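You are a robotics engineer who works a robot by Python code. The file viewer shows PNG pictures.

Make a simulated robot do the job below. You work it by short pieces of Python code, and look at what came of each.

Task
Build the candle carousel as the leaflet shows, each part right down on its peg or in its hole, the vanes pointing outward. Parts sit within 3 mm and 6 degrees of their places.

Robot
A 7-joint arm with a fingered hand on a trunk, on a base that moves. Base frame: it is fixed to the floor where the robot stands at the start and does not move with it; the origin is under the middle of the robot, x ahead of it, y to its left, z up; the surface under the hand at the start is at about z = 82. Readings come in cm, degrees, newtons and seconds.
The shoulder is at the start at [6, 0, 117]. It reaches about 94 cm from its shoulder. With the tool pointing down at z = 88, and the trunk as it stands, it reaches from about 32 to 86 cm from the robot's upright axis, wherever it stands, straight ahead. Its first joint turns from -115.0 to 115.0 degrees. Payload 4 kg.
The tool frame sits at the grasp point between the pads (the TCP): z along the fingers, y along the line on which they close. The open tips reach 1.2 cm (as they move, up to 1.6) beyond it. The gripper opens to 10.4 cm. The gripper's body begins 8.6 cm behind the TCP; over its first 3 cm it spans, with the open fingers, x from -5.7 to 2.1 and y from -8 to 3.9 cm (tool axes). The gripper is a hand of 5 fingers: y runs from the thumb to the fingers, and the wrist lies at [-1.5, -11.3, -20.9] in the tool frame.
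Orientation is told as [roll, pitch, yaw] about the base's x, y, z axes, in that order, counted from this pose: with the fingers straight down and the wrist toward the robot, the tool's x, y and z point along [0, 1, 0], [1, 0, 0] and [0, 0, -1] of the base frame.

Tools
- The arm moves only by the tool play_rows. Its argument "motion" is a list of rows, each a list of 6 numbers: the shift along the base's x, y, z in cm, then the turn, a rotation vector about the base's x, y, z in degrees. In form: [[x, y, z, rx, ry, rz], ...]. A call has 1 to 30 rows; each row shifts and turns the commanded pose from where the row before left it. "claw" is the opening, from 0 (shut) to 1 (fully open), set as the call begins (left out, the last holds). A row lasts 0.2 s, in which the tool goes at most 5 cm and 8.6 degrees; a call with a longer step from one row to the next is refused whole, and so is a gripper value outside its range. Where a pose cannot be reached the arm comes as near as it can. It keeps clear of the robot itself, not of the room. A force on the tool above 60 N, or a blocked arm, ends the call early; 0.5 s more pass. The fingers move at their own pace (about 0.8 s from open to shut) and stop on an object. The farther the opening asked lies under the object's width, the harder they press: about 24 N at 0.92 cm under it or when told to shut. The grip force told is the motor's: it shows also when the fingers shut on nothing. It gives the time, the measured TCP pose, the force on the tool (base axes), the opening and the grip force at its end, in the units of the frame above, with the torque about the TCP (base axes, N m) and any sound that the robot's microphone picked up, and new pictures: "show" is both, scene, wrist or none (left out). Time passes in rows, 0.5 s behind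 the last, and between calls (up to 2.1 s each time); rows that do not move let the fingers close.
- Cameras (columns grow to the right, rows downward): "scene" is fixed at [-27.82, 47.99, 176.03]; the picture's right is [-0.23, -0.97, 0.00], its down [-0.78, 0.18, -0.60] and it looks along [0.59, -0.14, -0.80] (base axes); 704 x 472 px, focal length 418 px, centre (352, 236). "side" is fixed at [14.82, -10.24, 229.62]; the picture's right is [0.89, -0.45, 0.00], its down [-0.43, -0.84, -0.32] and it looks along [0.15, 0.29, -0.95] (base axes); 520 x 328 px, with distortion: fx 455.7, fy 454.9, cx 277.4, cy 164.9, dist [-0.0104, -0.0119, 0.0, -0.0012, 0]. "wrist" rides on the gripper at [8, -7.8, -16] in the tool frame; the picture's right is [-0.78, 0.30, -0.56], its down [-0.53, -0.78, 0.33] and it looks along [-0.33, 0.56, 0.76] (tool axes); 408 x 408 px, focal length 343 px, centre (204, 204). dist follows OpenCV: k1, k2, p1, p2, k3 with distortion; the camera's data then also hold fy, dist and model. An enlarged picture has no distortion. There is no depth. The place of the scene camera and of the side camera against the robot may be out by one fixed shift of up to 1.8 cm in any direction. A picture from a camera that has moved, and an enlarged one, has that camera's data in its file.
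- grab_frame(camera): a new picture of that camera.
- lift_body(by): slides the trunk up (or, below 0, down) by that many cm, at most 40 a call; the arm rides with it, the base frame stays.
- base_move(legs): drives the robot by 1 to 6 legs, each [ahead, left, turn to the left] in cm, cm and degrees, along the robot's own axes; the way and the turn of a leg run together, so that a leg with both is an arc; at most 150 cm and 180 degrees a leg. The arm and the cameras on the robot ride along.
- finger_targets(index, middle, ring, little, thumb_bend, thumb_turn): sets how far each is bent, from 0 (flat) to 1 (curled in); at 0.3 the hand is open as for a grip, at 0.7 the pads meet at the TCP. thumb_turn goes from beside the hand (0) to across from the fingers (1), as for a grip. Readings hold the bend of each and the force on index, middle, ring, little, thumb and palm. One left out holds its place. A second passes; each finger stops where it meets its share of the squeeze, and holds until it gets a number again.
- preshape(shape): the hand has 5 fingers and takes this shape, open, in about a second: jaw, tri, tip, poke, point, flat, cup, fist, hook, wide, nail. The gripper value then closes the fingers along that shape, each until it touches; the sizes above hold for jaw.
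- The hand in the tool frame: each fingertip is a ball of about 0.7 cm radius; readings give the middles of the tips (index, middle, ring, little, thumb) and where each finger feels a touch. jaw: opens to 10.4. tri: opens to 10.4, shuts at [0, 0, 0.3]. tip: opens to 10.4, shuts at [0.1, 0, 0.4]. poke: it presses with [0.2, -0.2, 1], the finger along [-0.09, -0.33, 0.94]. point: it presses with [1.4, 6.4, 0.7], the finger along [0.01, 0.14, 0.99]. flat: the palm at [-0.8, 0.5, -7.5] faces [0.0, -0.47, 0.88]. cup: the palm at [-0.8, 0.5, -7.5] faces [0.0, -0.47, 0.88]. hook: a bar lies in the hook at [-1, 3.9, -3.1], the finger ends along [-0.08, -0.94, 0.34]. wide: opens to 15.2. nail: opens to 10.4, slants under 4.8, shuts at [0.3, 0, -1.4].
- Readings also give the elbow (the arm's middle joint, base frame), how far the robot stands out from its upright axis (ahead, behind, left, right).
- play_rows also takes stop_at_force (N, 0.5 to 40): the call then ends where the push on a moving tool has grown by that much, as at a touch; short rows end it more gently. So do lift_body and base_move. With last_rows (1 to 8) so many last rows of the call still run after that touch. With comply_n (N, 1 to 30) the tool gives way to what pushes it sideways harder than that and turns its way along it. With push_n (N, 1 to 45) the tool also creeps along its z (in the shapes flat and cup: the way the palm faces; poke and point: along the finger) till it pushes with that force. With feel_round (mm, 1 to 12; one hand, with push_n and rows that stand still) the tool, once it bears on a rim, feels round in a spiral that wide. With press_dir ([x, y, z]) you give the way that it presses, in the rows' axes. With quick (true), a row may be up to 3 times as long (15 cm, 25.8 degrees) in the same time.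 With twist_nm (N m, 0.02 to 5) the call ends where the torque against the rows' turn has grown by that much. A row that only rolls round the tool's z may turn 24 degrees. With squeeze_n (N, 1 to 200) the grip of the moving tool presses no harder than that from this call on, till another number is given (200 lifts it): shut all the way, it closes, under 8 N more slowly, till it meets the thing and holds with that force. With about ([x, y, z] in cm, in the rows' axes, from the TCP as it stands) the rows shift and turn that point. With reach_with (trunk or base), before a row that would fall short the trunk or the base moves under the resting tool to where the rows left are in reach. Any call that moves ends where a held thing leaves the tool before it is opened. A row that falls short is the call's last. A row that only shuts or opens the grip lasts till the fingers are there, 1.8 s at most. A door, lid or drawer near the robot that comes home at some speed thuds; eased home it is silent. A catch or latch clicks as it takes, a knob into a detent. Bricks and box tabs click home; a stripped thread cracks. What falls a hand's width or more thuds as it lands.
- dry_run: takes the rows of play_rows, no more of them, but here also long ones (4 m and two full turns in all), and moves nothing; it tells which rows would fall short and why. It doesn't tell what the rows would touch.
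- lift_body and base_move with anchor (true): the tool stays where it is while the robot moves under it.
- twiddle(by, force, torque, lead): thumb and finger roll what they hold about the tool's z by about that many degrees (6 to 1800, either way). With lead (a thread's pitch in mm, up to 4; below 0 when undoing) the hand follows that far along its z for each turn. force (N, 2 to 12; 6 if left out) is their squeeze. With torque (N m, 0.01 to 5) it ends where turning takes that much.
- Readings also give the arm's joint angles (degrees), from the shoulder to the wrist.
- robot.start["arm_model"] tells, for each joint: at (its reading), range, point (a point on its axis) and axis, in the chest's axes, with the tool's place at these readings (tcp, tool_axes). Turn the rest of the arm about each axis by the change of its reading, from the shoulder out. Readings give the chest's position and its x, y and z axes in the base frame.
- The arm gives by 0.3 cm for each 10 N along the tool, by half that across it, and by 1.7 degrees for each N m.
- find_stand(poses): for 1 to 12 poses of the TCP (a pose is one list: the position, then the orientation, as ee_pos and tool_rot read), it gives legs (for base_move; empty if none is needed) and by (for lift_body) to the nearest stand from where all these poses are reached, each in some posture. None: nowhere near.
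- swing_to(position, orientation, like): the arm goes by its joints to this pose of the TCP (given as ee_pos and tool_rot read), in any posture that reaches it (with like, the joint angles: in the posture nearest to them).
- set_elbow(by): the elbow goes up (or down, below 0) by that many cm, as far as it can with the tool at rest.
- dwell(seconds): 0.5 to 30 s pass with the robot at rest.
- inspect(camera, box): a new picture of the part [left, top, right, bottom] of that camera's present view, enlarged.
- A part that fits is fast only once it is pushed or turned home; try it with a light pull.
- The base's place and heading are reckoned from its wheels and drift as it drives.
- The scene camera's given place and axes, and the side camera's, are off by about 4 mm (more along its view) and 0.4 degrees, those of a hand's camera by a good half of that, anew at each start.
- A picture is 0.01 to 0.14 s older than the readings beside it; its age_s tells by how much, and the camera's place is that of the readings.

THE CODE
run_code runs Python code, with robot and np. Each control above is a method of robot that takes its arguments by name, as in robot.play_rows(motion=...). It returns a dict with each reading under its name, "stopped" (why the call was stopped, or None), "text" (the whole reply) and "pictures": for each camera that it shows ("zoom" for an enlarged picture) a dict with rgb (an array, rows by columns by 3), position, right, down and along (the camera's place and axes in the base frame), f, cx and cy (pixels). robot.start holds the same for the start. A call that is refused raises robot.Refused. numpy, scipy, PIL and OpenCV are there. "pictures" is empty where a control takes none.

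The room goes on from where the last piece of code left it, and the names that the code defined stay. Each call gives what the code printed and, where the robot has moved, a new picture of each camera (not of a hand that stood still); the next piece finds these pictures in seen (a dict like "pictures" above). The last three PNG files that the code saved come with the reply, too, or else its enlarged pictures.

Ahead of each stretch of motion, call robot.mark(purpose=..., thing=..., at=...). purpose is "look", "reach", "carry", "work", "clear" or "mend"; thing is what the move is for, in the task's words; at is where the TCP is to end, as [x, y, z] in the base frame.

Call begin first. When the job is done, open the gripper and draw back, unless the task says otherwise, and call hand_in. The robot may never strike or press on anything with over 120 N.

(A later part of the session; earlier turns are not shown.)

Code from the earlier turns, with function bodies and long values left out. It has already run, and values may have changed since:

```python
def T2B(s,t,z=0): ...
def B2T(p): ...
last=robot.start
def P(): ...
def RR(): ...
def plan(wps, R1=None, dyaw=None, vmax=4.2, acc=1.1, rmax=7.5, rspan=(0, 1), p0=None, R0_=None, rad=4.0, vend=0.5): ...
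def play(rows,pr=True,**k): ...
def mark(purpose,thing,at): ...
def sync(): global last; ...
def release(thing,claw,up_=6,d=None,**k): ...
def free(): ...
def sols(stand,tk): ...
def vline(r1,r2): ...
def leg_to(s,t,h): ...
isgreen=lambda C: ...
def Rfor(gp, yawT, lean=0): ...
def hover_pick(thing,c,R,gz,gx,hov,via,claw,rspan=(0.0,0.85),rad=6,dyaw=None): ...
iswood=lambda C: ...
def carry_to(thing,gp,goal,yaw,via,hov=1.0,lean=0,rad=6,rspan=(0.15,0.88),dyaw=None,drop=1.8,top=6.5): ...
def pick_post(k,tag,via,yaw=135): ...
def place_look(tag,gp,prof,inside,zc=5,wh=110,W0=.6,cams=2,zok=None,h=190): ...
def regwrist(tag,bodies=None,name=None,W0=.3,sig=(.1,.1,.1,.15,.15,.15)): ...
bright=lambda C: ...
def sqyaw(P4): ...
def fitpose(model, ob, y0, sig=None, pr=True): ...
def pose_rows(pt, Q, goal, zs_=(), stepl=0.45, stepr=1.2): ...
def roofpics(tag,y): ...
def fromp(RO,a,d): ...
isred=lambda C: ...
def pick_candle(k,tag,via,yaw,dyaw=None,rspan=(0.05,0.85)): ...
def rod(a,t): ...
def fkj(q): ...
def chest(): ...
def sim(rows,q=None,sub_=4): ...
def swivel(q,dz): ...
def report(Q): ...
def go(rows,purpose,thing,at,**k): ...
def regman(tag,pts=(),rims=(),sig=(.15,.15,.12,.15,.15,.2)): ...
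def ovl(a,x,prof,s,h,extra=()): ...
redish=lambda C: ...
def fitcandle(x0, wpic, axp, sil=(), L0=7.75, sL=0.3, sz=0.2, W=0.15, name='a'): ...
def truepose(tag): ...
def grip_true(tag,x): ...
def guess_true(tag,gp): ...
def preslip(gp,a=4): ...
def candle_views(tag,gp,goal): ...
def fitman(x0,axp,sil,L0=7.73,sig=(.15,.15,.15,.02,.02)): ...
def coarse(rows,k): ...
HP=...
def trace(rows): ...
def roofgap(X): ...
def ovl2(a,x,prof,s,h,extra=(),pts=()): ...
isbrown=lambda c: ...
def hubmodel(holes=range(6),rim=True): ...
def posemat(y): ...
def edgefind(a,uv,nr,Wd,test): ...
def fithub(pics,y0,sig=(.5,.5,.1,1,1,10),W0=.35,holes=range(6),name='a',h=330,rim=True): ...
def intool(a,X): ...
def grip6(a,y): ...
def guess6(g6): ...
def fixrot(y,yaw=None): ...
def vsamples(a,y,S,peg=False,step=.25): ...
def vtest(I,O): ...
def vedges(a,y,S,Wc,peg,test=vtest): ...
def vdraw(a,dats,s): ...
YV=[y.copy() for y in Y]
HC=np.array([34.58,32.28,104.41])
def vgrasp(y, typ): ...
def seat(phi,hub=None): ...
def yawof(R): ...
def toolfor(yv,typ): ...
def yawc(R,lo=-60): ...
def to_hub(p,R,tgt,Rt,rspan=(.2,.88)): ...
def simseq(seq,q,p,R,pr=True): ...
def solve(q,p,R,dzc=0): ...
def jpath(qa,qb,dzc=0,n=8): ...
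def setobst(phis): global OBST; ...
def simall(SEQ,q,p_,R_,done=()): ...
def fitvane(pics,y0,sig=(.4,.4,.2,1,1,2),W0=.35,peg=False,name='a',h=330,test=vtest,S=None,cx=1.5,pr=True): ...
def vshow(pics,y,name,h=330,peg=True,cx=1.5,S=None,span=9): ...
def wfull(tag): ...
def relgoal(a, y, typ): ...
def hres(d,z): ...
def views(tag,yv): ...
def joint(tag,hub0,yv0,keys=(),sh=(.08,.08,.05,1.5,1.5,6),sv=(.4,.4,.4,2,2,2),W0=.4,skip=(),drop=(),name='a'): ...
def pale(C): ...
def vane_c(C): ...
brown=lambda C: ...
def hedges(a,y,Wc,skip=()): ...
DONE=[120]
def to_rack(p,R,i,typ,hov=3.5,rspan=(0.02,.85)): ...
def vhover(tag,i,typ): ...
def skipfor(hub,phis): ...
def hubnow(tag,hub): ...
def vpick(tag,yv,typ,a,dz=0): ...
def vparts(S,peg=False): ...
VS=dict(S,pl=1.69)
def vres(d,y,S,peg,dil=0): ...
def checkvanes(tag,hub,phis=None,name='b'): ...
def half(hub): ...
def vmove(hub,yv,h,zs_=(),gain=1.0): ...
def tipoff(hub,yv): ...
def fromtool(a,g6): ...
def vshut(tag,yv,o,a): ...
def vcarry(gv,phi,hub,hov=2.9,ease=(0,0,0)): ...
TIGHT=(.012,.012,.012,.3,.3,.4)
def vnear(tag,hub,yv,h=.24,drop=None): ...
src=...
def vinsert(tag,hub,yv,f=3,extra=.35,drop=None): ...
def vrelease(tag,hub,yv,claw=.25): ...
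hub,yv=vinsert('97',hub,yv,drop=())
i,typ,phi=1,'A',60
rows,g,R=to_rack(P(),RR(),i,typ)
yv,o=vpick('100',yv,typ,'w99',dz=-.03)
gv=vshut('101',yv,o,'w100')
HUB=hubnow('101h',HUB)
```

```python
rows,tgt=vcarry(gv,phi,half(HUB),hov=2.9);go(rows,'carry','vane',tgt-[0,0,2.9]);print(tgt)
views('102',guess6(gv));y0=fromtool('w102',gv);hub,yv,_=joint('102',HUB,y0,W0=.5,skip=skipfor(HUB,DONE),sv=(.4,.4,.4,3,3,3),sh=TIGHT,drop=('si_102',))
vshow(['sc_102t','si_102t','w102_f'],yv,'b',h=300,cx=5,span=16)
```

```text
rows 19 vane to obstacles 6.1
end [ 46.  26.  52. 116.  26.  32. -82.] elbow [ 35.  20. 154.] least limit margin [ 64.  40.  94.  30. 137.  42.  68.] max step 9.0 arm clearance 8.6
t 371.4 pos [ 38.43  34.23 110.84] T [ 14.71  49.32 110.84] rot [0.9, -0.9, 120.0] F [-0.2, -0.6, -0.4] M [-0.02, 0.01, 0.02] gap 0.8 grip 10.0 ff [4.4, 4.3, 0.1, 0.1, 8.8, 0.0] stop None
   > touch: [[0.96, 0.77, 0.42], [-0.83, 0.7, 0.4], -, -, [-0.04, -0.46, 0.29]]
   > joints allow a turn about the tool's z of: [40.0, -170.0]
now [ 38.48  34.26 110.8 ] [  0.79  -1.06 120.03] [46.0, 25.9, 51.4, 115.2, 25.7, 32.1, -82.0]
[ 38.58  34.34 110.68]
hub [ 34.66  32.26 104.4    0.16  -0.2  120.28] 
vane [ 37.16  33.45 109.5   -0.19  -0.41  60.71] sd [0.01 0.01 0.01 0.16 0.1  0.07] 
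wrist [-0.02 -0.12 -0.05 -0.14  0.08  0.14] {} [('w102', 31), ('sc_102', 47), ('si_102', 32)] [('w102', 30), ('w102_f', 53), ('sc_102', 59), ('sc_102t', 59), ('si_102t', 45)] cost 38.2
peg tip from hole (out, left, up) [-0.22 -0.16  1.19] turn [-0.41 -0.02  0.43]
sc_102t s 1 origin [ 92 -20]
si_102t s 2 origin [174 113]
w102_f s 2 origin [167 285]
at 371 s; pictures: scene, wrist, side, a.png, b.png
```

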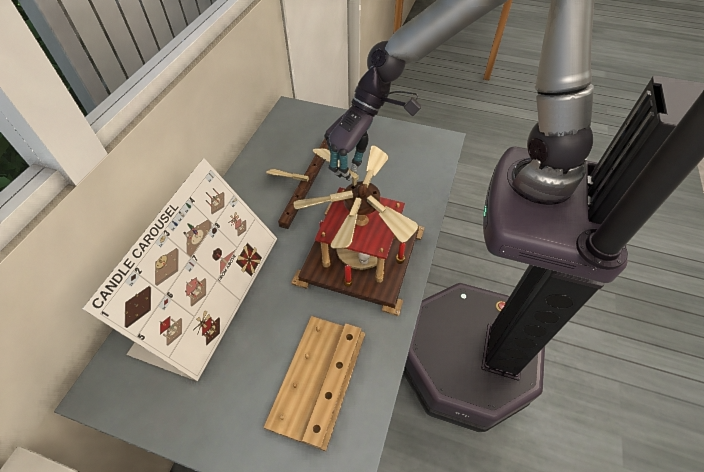

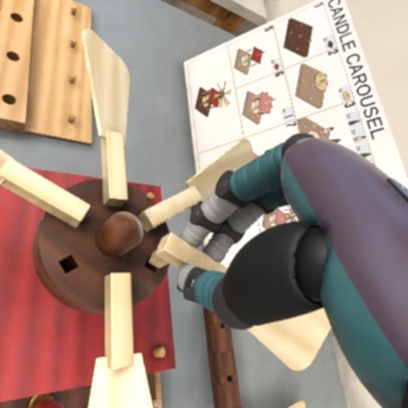

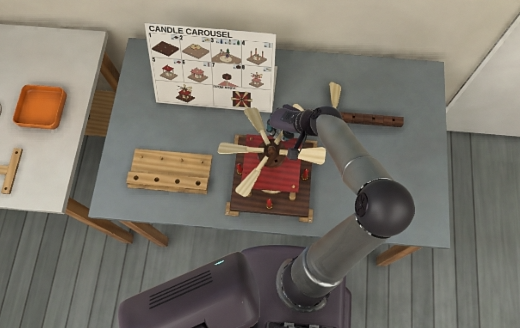

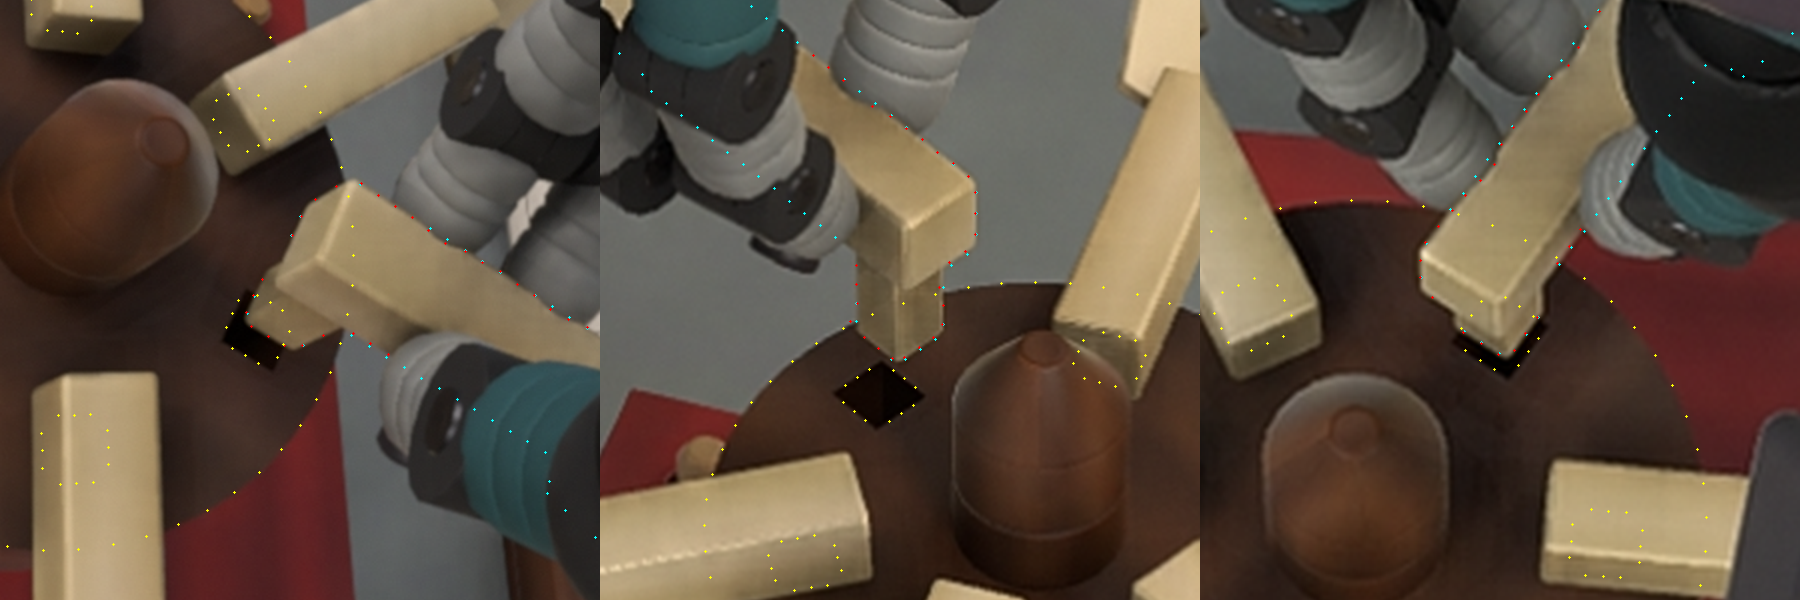

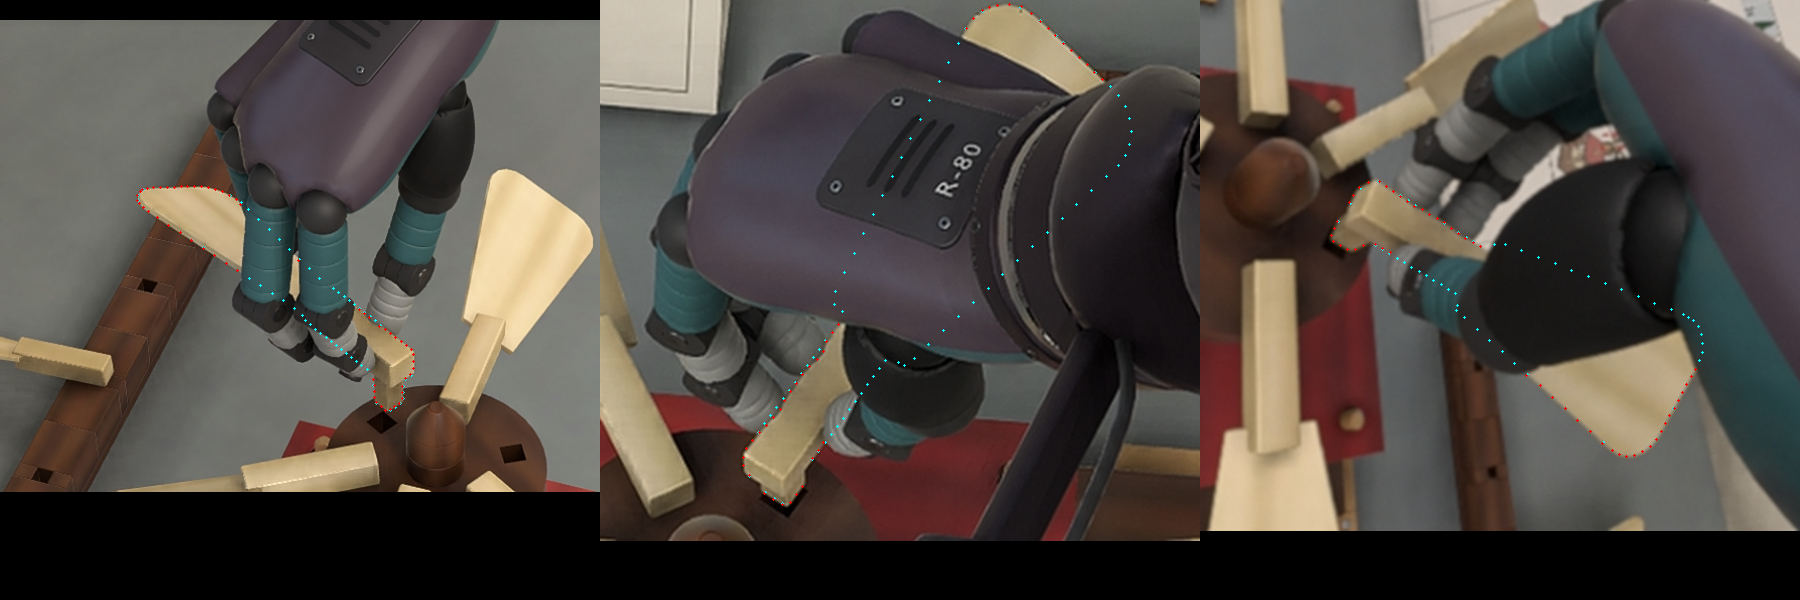

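```python
hub,yv=vnear('103',hub,yv,drop=())
assert np.linalg.norm(tipoff(hub,yv)[:2])<.17 and tipoff(hub,yv)[2]>.05
hub,yv=vinsert('104',hub,yv,drop=())
```

```text
t 372.5 pos [ 38.59  34.38 109.92] T [ 14.77  49.53 109.92] rot [1.0, -1.5, 119.6] F [0.2, 0.3, -0.3] M [0.02, 0.01, 0.0] gap 0.81 grip 10.0 ff [4.4, 4.3, 0.0, 0.0, 8.7, 0.1] stop None
   > touch: [[0.94, 0.72, 0.41], [-0.96, 0.75, 0.42], -, -, [0.02, -0.49, 0.26]]
   > joints allow a turn about the tool's z of: [40.0, -170.0]
hub [ 34.66  32.25 104.4    0.03  -0.13 120.2 ] 
vane [ 37.34  33.64 108.5    0.33   0.15  60.19] sd [0.01 0.01 0.01 0.15 0.1  0.07] 
wrist [ 0.06 -0.24 -0.1  -0.04  0.09  0.1 ] {} [('w103', 32), ('sc_103', 40), ('si_103', 27)] [('w103', 30), ('w103_f', 53), ('sc_103', 59), ('si_103', 28), ('sc_103t', 57), ('si_103t', 46)] cost 43.2
peg tip from hole (out, left, up) [ 0.02 -0.05  0.2 ] turn [ 0.4   0.1  -0.01]
t 375.6 pos [ 38.45  34.45 107.81] T [ 14.61  49.51 107.81] rot [0.8, -1.1, 119.5] F [0.7, 0.1, 2.6] M [0.0, -0.02, -0.01] gap 0.81 grip 10.3 ff [4.5, 4.4, 0.0, 0.0, 9.1, 0.0] stop None
   > touch: [[0.78, 0.69, 0.43], [-0.94, 0.7, 0.39], -, -, [0.0, -0.54, 0.35]]
   > joints allow a turn about the tool's z of: [40.0, -170.0]
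tool went down 2.18
hub [ 34.61  32.23 104.42  -0.96   0.88 120.86] 
vane [ 37.27  33.71 106.54  -0.75   1.3   61.03] sd [0.01 0.01 0.01 0.18 0.11 0.07] 
wrist [-0.11 -0.13  0.05  0.01 -0.2   0.09] {} [('w104', 17), ('sc_104', 27), ('si_104', 24)] [('w104', 25), ('w104_f', 52), ('sc_104', 45), ('si_104', 28), ('sc_104t', 48), ('si_104t', 46)] cost 45.7
peg tip from hole (out, left, up) [-0.01 -0.01 -1.7 ] turn [0.39 0.26 0.18]
at 376 s; pictures: scene, wrist, side, a.png
```

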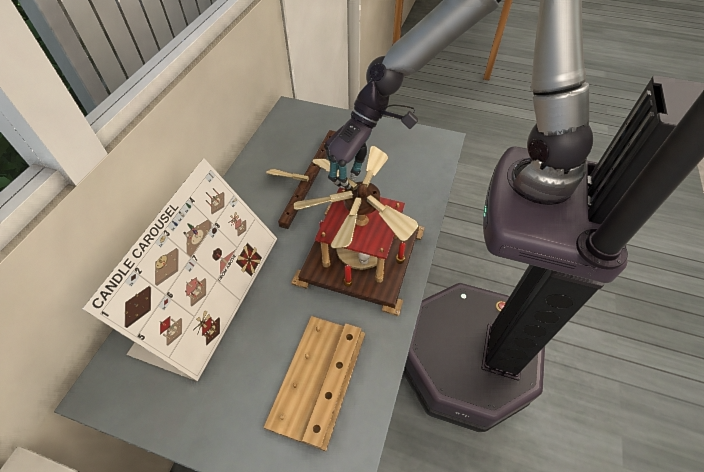

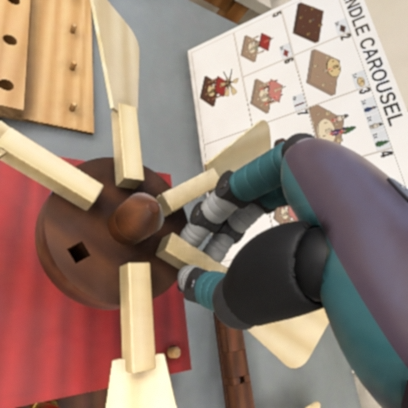

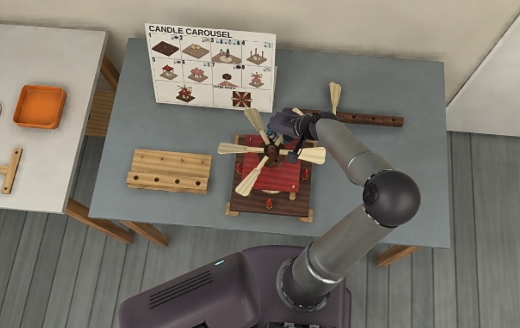

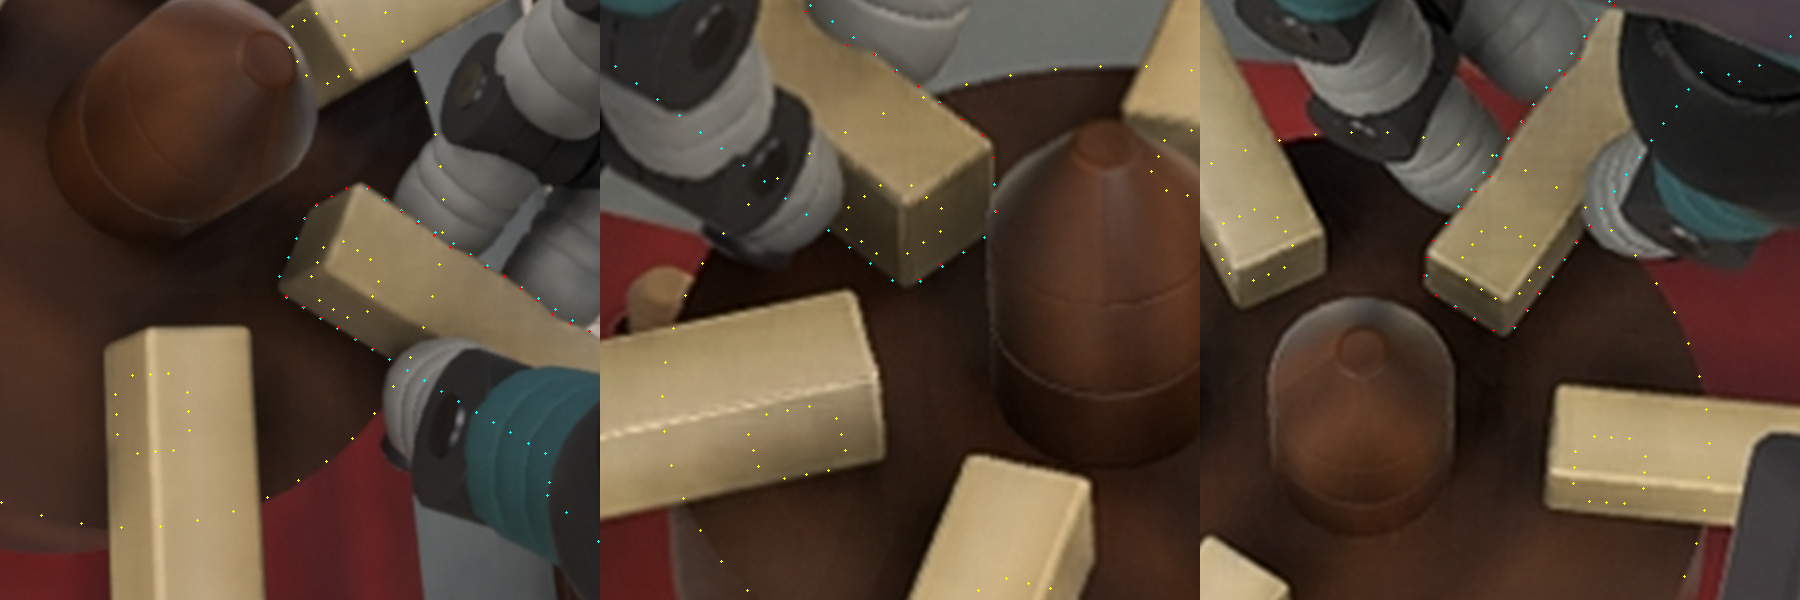

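```python
HUB,yv=vrelease('105',hub,yv)
def to_rack(p,R,i,typ,hov=3.5,rspan=(0.02,.85)):
    g,Rg=vgrasp(YV[i],typ);s_,t_,_=B2T(g);a=B2T(p)[:2];b=np.array([max(s_,22),t_-1]);d=np.linalg.norm(b-a);m1=T2B(*(a+(b-a)*min(.4,9/d)),114);m2=T2B(*(0.15*a+0.85*b),112)
    return plan([m1,m2,g+[0,0,hov+5],g+[0,0,hov]],Rg,p0=p,R0_=R,rad=8,vmax=4.0,acc=.9,vend=.3,rspan=rspan,dyaw=yawc(Rg)-yawc(R)),g,Rg
def rotorpts():
    return np.concatenate([seat(ph,HUB)[:3]+np.concatenate(vparts(VS))@posemat(seat(ph,HUB)).T for ph in DONE]+[seat(ph,HUB)[:3]+np.array([[x,y,.6+y*.58] for x in range(4,13) for y in(-1.3,0,1.3)])@posemat(seat(ph,HUB)).T for ph in DONE]+[[HC+[0,0,5.4]]])
HP2=np.vstack([HP,[[0,2,1.1],[0,-2,1.1],[8,-7.8,-13],[-5.8,0,-4]]])
def handgap(rows): 
    X=rotorpts();return [round(float(np.linalg.norm((p_+HP2@R_.T)[:,None]-X,axis=2).min()),1) for p_,R_ in trace(rows)]
i,typ,phi=2,'A',300;sync();rows,g,R=to_rack(P(),RR(),i,typ);hg=handgap(rows);print(hg);assert min(hg)>2
go(rows,'reach','vane',g)
yv=vhover('106',i,typ);yv,o=vpick('107',yv,typ,'w106',dz=-.02);gv=vshut('108',yv,o,'w107')
HUB=hubnow('108h',HUB);checkvanes('108v',HUB)
```

```text
t 378.4 pos [ 38.55  34.58 111.68] T [ 14.63  49.68 111.68] rot [0.8, -1.1, 119.5] F [-0.2, 0.5, 0.5] M [-0.03, 0.03, 0.02] gap 2.71 grip 0.1 ff [0.0, 0.0, 0.0, 0.0, 0.0, 0.0] stop None
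   > joints allow a turn about the tool's z of: [40.0, -170.0]
hub [ 34.61  32.22 104.4    0.02  -0.19 121.23] 
vane [ 37.28  33.68 106.67  -0.83   2.39  60.98] sd [0.01 0.01 0.01 0.23 0.14 0.09] 
wrist [-0.08 -0.08  0.07 -0.05  0.03  0.09] {} [('w105', 30), ('sc_105', 31), ('si_105', 28)] [('w105', 36), ('w105_f', 62), ('sc_105', 62), ('sc_105t', 62), ('si_105t', 36)] cost 20.1
peg tip from hole (out, left, up) [-0.03 -0.03 -1.63] turn [ 0.53  2.67 -0.24]
w105_f s 2 origin [ 75 291]
sc_105t s 1 origin [104 -11]
si_105t s 2 origin [161 135]
[3.2, 3.3, 3.9, 4.2, 4.7, 6.7, 8.5, 9.7, 10.3, 11.0, 11.7, 12.9, 14.1, 14.9, 15.4]
end [  25.   89.   35.   26.   -1.   81. -107.] elbow [ 39.  41. 122.] least limit margin [ 66.  43.  95.  24. 138.  34.  65.] max step 10.0 arm clearance 11.5
t 382.2 pos [64.69 43.49 89.44] T [32.19 70.99 89.44] rot [2.6, -0.1, 148.1] F [1.4, -0.1, -0.4] M [0.03, 0.01, -0.01] gap 2.71 grip 0.2 ff [0.0, 0.0, 0.0, 0.0, 0.0, 0.0] stop None
   > joints allow a turn about the tool's z of: [220.0, -10.0]
now [64.6  43.63 89.38] [  2.55  -0.24 148.22] [24.9, 88.8, 35.3, 27.2, -1.1, 80.1, -107.4]
vane [63.87 42.52 84.78 -2.44  1.47 90.04] T [32.   69.74 84.78] sd [0.01 0.03 0.06 0.2  0.31 0.1 ] [('w106', 39), ('w106_f', 56)] cost 7.2
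w106 s 2 origin [83 76]
w106_f s 5 origin [ 470 1038]
seen off by [-0.03  0.04  0.02]
[64.61 43.72 85.89] [64.6  43.78 86.07] [0.0, 0.0, 0.0, 0.0, 0.0, 0.1] [-0.2, 0.4, -0.5]
vane [63.92 42.6  84.76 -2.24  1.45 89.91] T [32.   69.83 84.76] sd [0.01 0.03 0.05 0.18 0.25 0.1 ] [('w107', 39), ('w107_f', 59)] cost 6.4
w107 s 2 origin [83 86]
w107_f s 4 origin [399 725]
grip point in tool [-0.05 -0.04  0.56]
t 385.5 pos [64.57 43.71 85.83] T [31.97 71.12 85.83] rot [2.6, -0.1, 148.1] F [0.4, 0.8, -0.8] M [-0.04, 0.0, 0.05] gap 0.78 grip 9.8 ff [3.7, 5.8, 0.0, 0.1, 9.3, 0.1] stop None
   > mean force: [-0.17, 0.36, 0.3]
   > touch: [[0.92, 0.55, 0.4], [-0.78, 0.61, 0.43], -, -, [0.0, -0.55, 0.3]]
   > joints allow a turn about the tool's z of: [210.0, 0.0]
[[ 0.89  1.08  0.39]
 [-0.86  1.14  0.34]
 [-0.04 -1.08  0.27]]
vane [63.94 42.62 84.65 -1.65  0.36 88.38] T [32.   69.86 84.65] sd [0.02 0.03 0.06 0.26 0.41 0.12] [('w108', 31), ('w108_f', 51)] cost 12.5
w108 s 2 origin [79 85]
w108_f s 4 origin [431 736]
grip point [-0.01 -0.01  0.38]
hub now [ 34.61  32.22 104.4   -0.05  -0.27 121.19] [('sc_108h', 30), ('si_108h', 25)] cost 3.9
120 from seat (out,left,up) [ 0.04 -0.01  0.12] turn [ 0.27  2.47 -0.11] [94, 89]
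180 from seat (out,left,up) [ 0.04 -0.03  0.09] turn [ 0.27  2.32 -0.13] [86, 91]
0 from seat (out,left,up) [ 0.05 -0.03  0.15] turn [1.63 3.29 0.01] [73, 98]
240 from seat (out,left,up) [ 0.04 -0.02  0.07] turn [ 0.11  2.37 -0.13] [94, 93]
60 from seat (out,left,up) [ 0.04 -0.04  0.07] turn [ 0.74  2.64 -0.09] [82, 93]
at 386 s; pictures: scene, wrist, side, b.png, a.png, c.png
```

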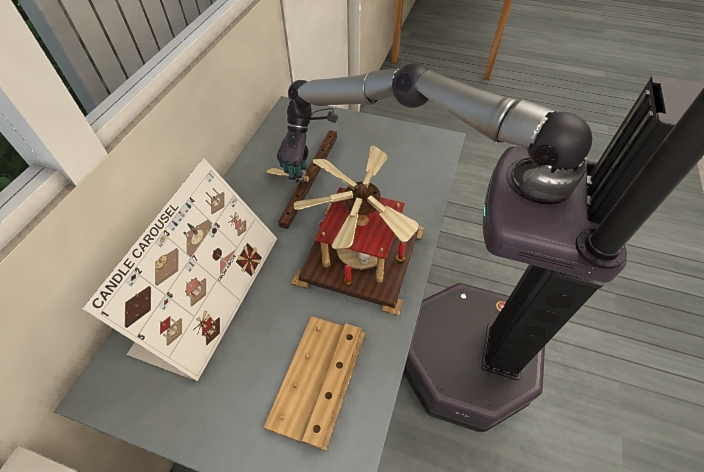

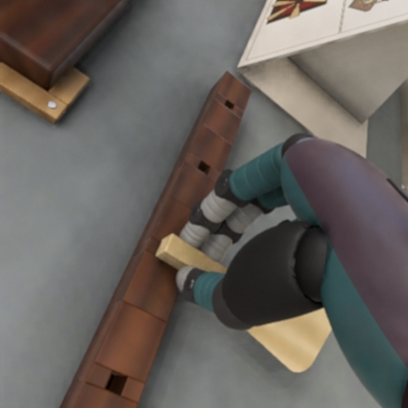

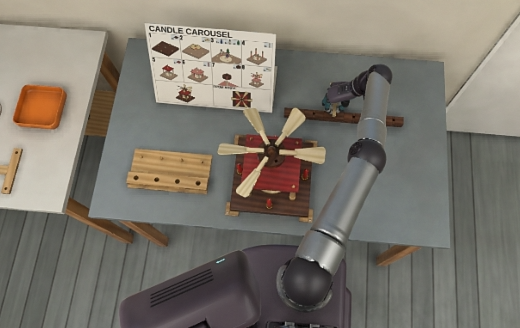

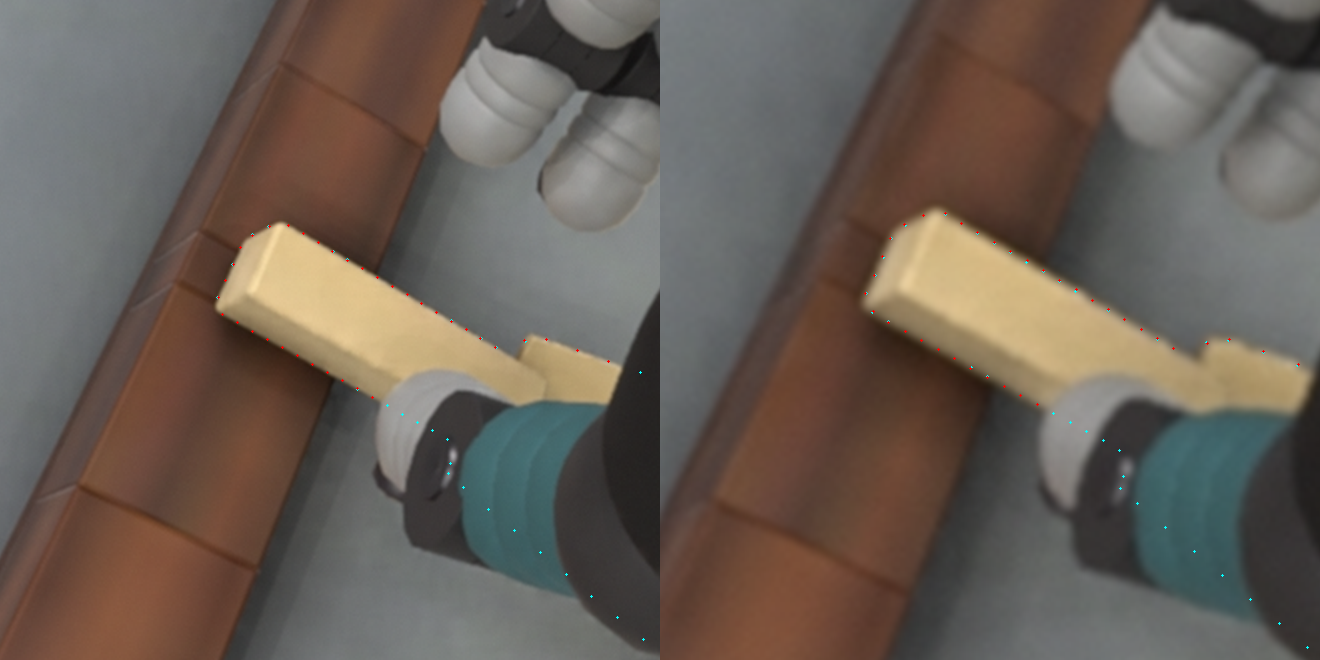

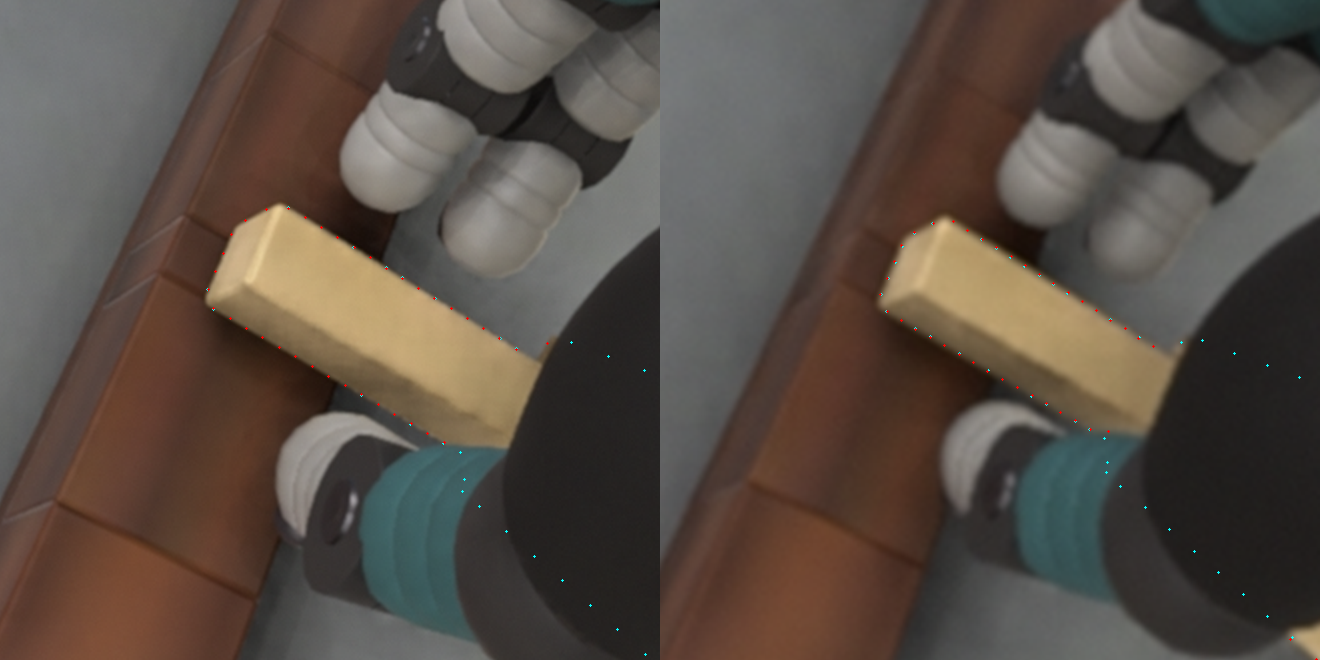

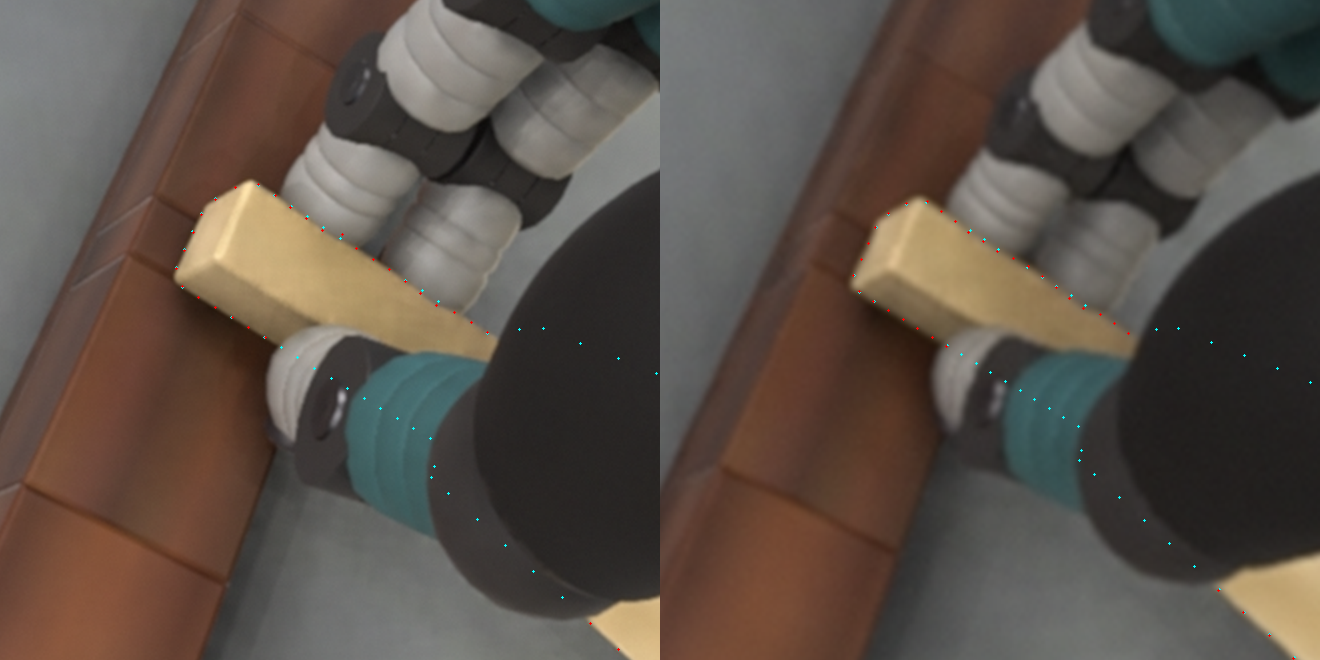

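```python
rows,tgt=vcarry(gv,phi,half(HUB),hov=2.9);hg=handgap(rows);X=rotorpts();V=np.concatenate(vparts(VS,True))
vg=[round(float(np.linalg.norm((p_+R_@gv[0]+V@(R_@gv[1]).T)[:,None]-X,axis=2).min()),1) for p_,R_ in trace(rows)];print(hg,vg);assert min(hg)>2 and min(vg[:-3])>2
go(rows,'carry','vane',tgt-[0,0,2.9]);print(tgt)
views('109',guess6(gv));y0=fromtool('w109',gv);hub,yv,_=joint('109',HUB,y0,W0=.5,skip=skipfor(HUB,DONE),sv=(.4,.4,.4,3,3,3),sh=TIGHT,drop=('si_109',))
vshow(['sc_109t','si_109t','w109_f'],yv,'b',h=300,cx=5,span=16)
```

```text
rows 28 vane to obstacles 4.2
[17.2, 16.4, 15.3, 14.0, 12.6, 11.6, 11.1, 10.5, 10.0, 9.6, 9.0, 8.8, 8.9, 8.9, 8.6, 8.2, 7.8, 7.6, 7.7, 6.8, 6.0, 5.9, 5.2, 4.8, 4.7, 3.7, 3.1, 2.9] [24.6, 23.5, 22.2, 20.4, 18.1, 15.6, 13.4, 11.6, 10.1, 9.1, 8.3, 7.8, 7.3, 6.9, 6.4, 6.0, 5.6, 5.5, 5.4, 4.8, 4.6, 4.6, 4.4, 3.2, 2.6, 2.4, 1.7, 1.6]
end [-61.  11. -27. 125. -42.  54. 121.] elbow [ 18.  13. 156.] least limit margin [ 51.  25. 110.  19. 119.  34.  51.] max step 25.0 arm clearance 9.1
t 392.1 pos [ 34.32  27.89 110.81] T [ 14.54  41.76 110.81] rot [0.5, -0.9, 1.3] F [-0.4, 0.1, -0.1] M [0.0, 0.0, 0.04] gap 0.52 grip 10.5 ff [3.8, 5.5, 0.1, 0.0, 9.5, 0.0] stop None
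   > touch: [[0.84, 0.57, 0.33], [-0.84, 0.47, 0.41], -, -, [0.01, -0.69, 0.35]]
   > joints allow a turn about the tool's z of: [150.0, -60.0]
now [ 34.34  27.84 110.79] [ 0.54 -1.03  1.29] [-56.9, 11.3, -22.4, 125.0, -42.9, 54.4, 121.2]
[ 34.56  27.88 110.69]
hub [ 34.61  32.22 104.4   -0.03  -0.22 121.37] 
vane [ 34.26  29.04 109.54   0.59  -2.12 -60.71] sd [0.02 0.01 0.03 0.17 0.27 0.13] 
wrist [-0.02 -0.23 -0.06  0.13  0.06  0.02] {} [('w109', 24), ('sc_109', 26), ('si_109', 12)] [('w109', 29), ('w109_f', 58), ('sc_109', 68), ('sc_109t', 84), ('si_109t', 46)] cost 39.9
peg tip from hole (out, left, up) [ 0.17 -0.26  1.25] turn [ 1.88  0.66 -2.08]
sc_109t s 1 origin [  6 -37]
si_109t s 2 origin [180 -23]
w109_f s 2 origin [164 294]
at 392 s; pictures: scene, wrist, side, a.png, b.png
```

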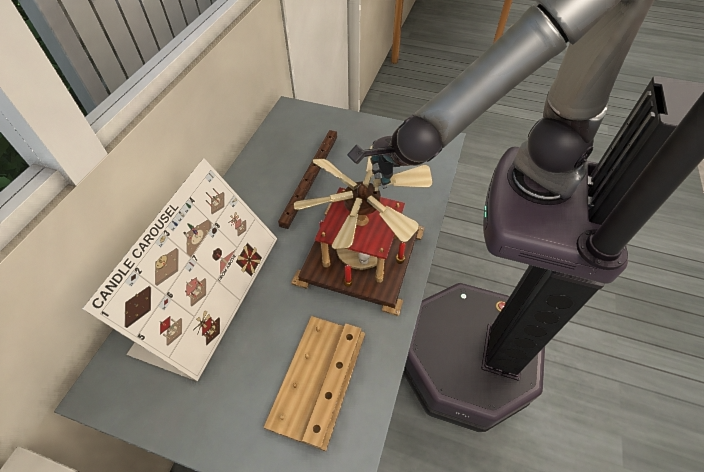

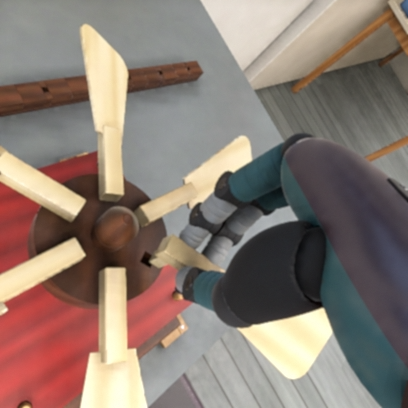

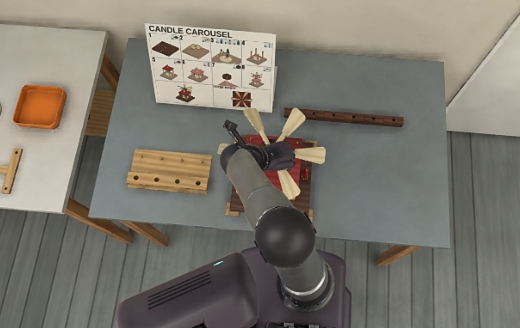

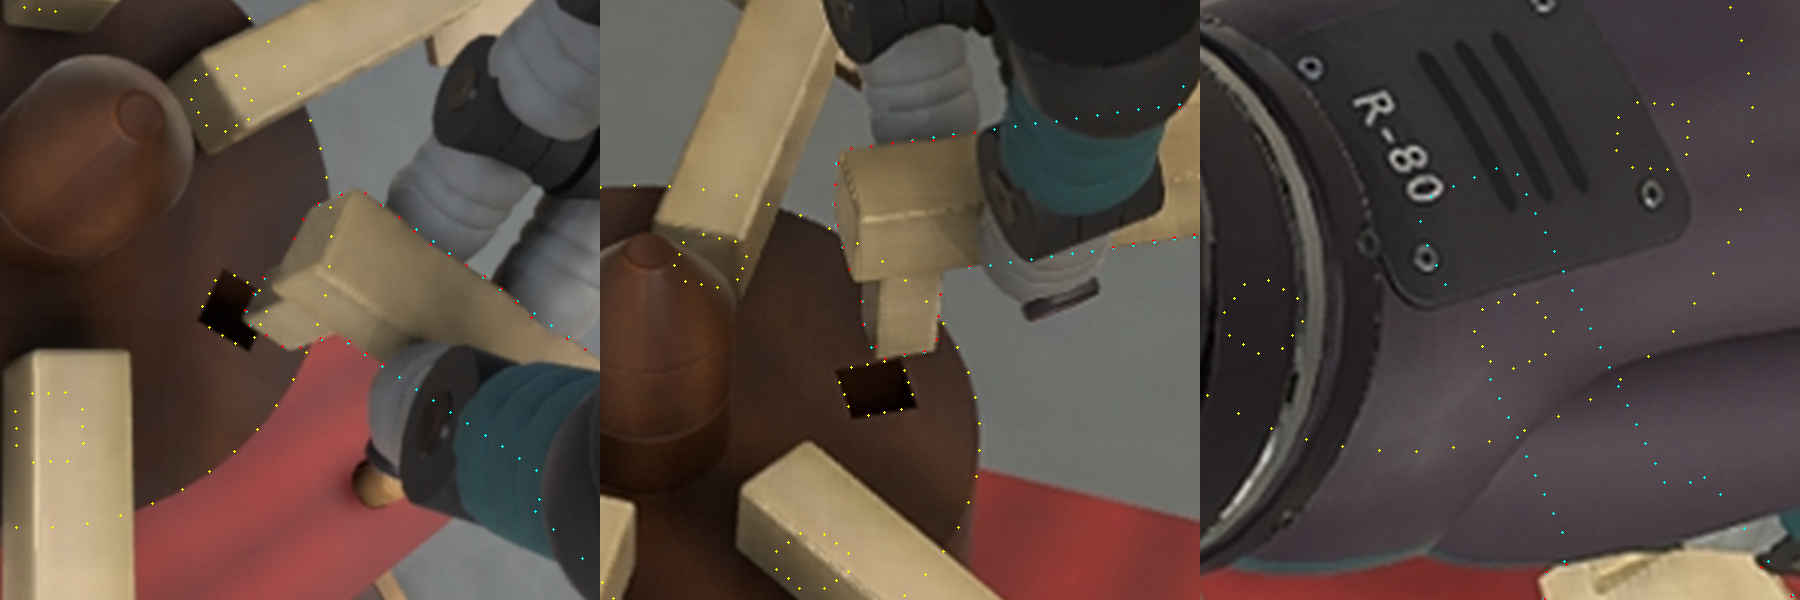

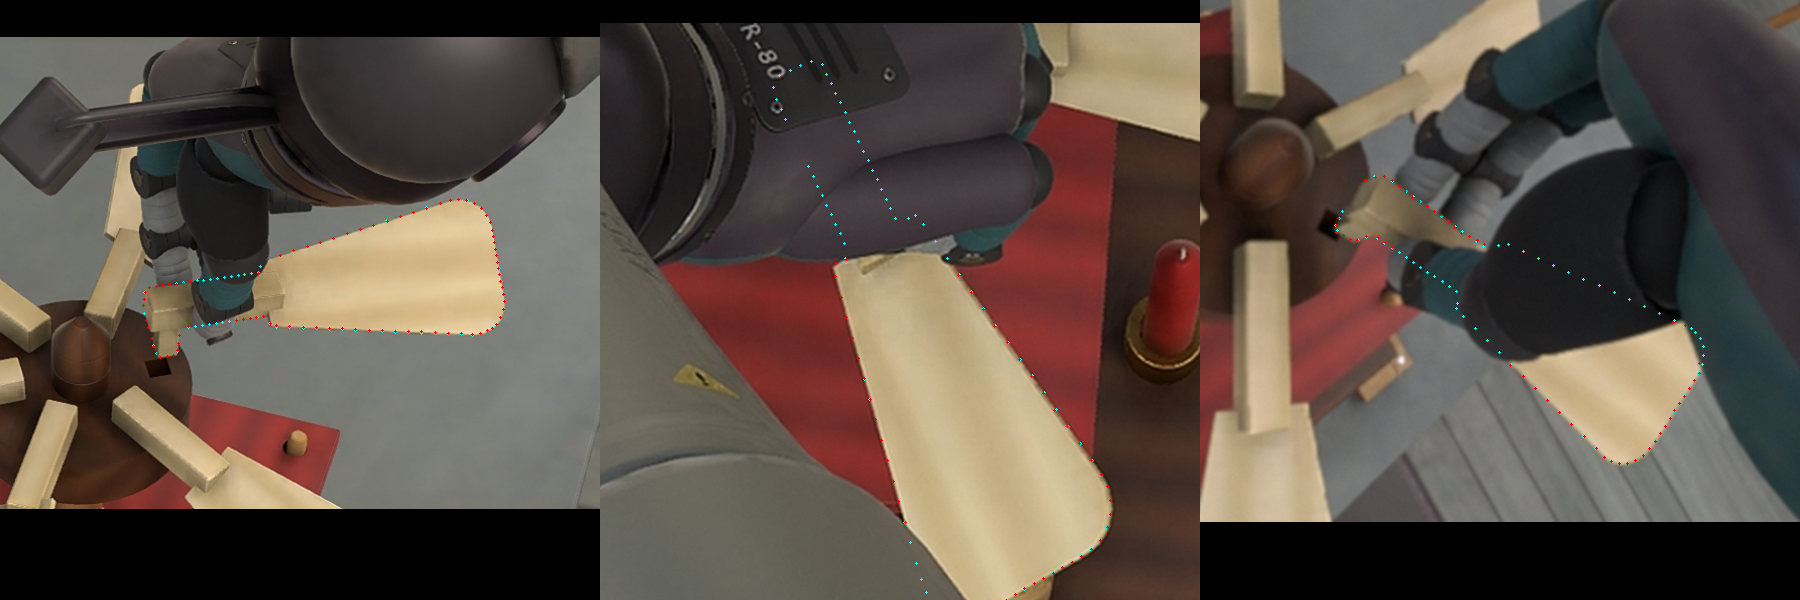

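```python
hub,yv=vnear('110',hub,yv)
assert np.linalg.norm(tipoff(hub,yv)[:2])<.17 and tipoff(hub,yv)[2]>.05
hub,yv=vinsert('111',hub,yv)
```

```text
t 393.2 pos [ 34.71  28.03 109.81] T [ 14.8   42.09 109.81] rot [0.6, 1.2, 3.1] F [0.7, -0.1, -0.3] M [0.02, -0.01, 0.0] gap 0.52 grip 9.9 ff [3.8, 5.5, 0.0, 0.0, 9.5, 0.0] stop None
   > touch: [[0.9, 0.61, 0.39], [-0.76, 0.51, 0.4], -, -, [-0.03, -0.65, 0.3]]
   > joints allow a turn about the tool's z of: [150.0, -50.0]
hub [ 34.61  32.22 104.39  -0.04  -0.24 121.35] 
vane [ 34.75  29.22 108.59   0.59   0.17 -58.79] sd [0.02 0.01 0.03 0.17 0.27 0.12] 
wrist [-0.12 -0.2  -0.05  0.09  0.04 -0.1 ] {} [('w110', 22), ('sc_110', 23), ('si_110', 10)] [('w110', 27), ('w110_f', 57), ('sc_110', 75), ('sc_110t', 83), ('si_110t', 47)] cost 39.7
peg tip from hole (out, left, up) [-0.01  0.16  0.3 ] turn [-0.42  0.63 -0.14]
t 396.7 pos [ 34.71  28.12 107.65] T [ 14.76  42.16 107.65] rot [-0.2, 0.8, 3.1] F [0.2, -0.4, 0.9] M [0.05, -0.03, -0.01] gap 0.71 grip 10.3 ff [3.9, 6.4, 0.0, 0.0, 10.3, 0.1] stop stopped in row 14: the force on the tool changed by as much as was asked; the commanded pose now lies on the row's line, as far along as the tool got
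   > touch: [[0.92, 0.6, 0.32], [-0.92, 0.4, 0.31], -, -, [0.03, -0.69, 0.32]]
   > joints allow a turn about the tool's z of: [160.0, -360.0]
   > stopped in row 14: the force on the tool changed by as much as was asked; the commanded pose now lies on the row's line, as far along as the tool got
tool went down 2.13
hub [ 34.64  32.28 104.4    0.78  -1.08 120.73] 
vane [ 34.58  29.19 106.59   1.78  -0.73 -58.57] sd [0.03 0.01 0.03 0.19 0.37 0.15] 
wrist [-0.07 -0.17  0.08  0.01  0.03  0.13] {} [('sc_111', 9), ('si_111', 12)] [('w111', 20), ('w111_f', 54), ('sc_111', 72), ('sc_111t', 73), ('si_111t', 53)] cost 35.5
peg tip from hole (out, left, up) [ 0.04  0.02 -1.66] turn [-0.36  1.    0.69]
at 397 s; pictures: scene, wrist, side, a.png
```

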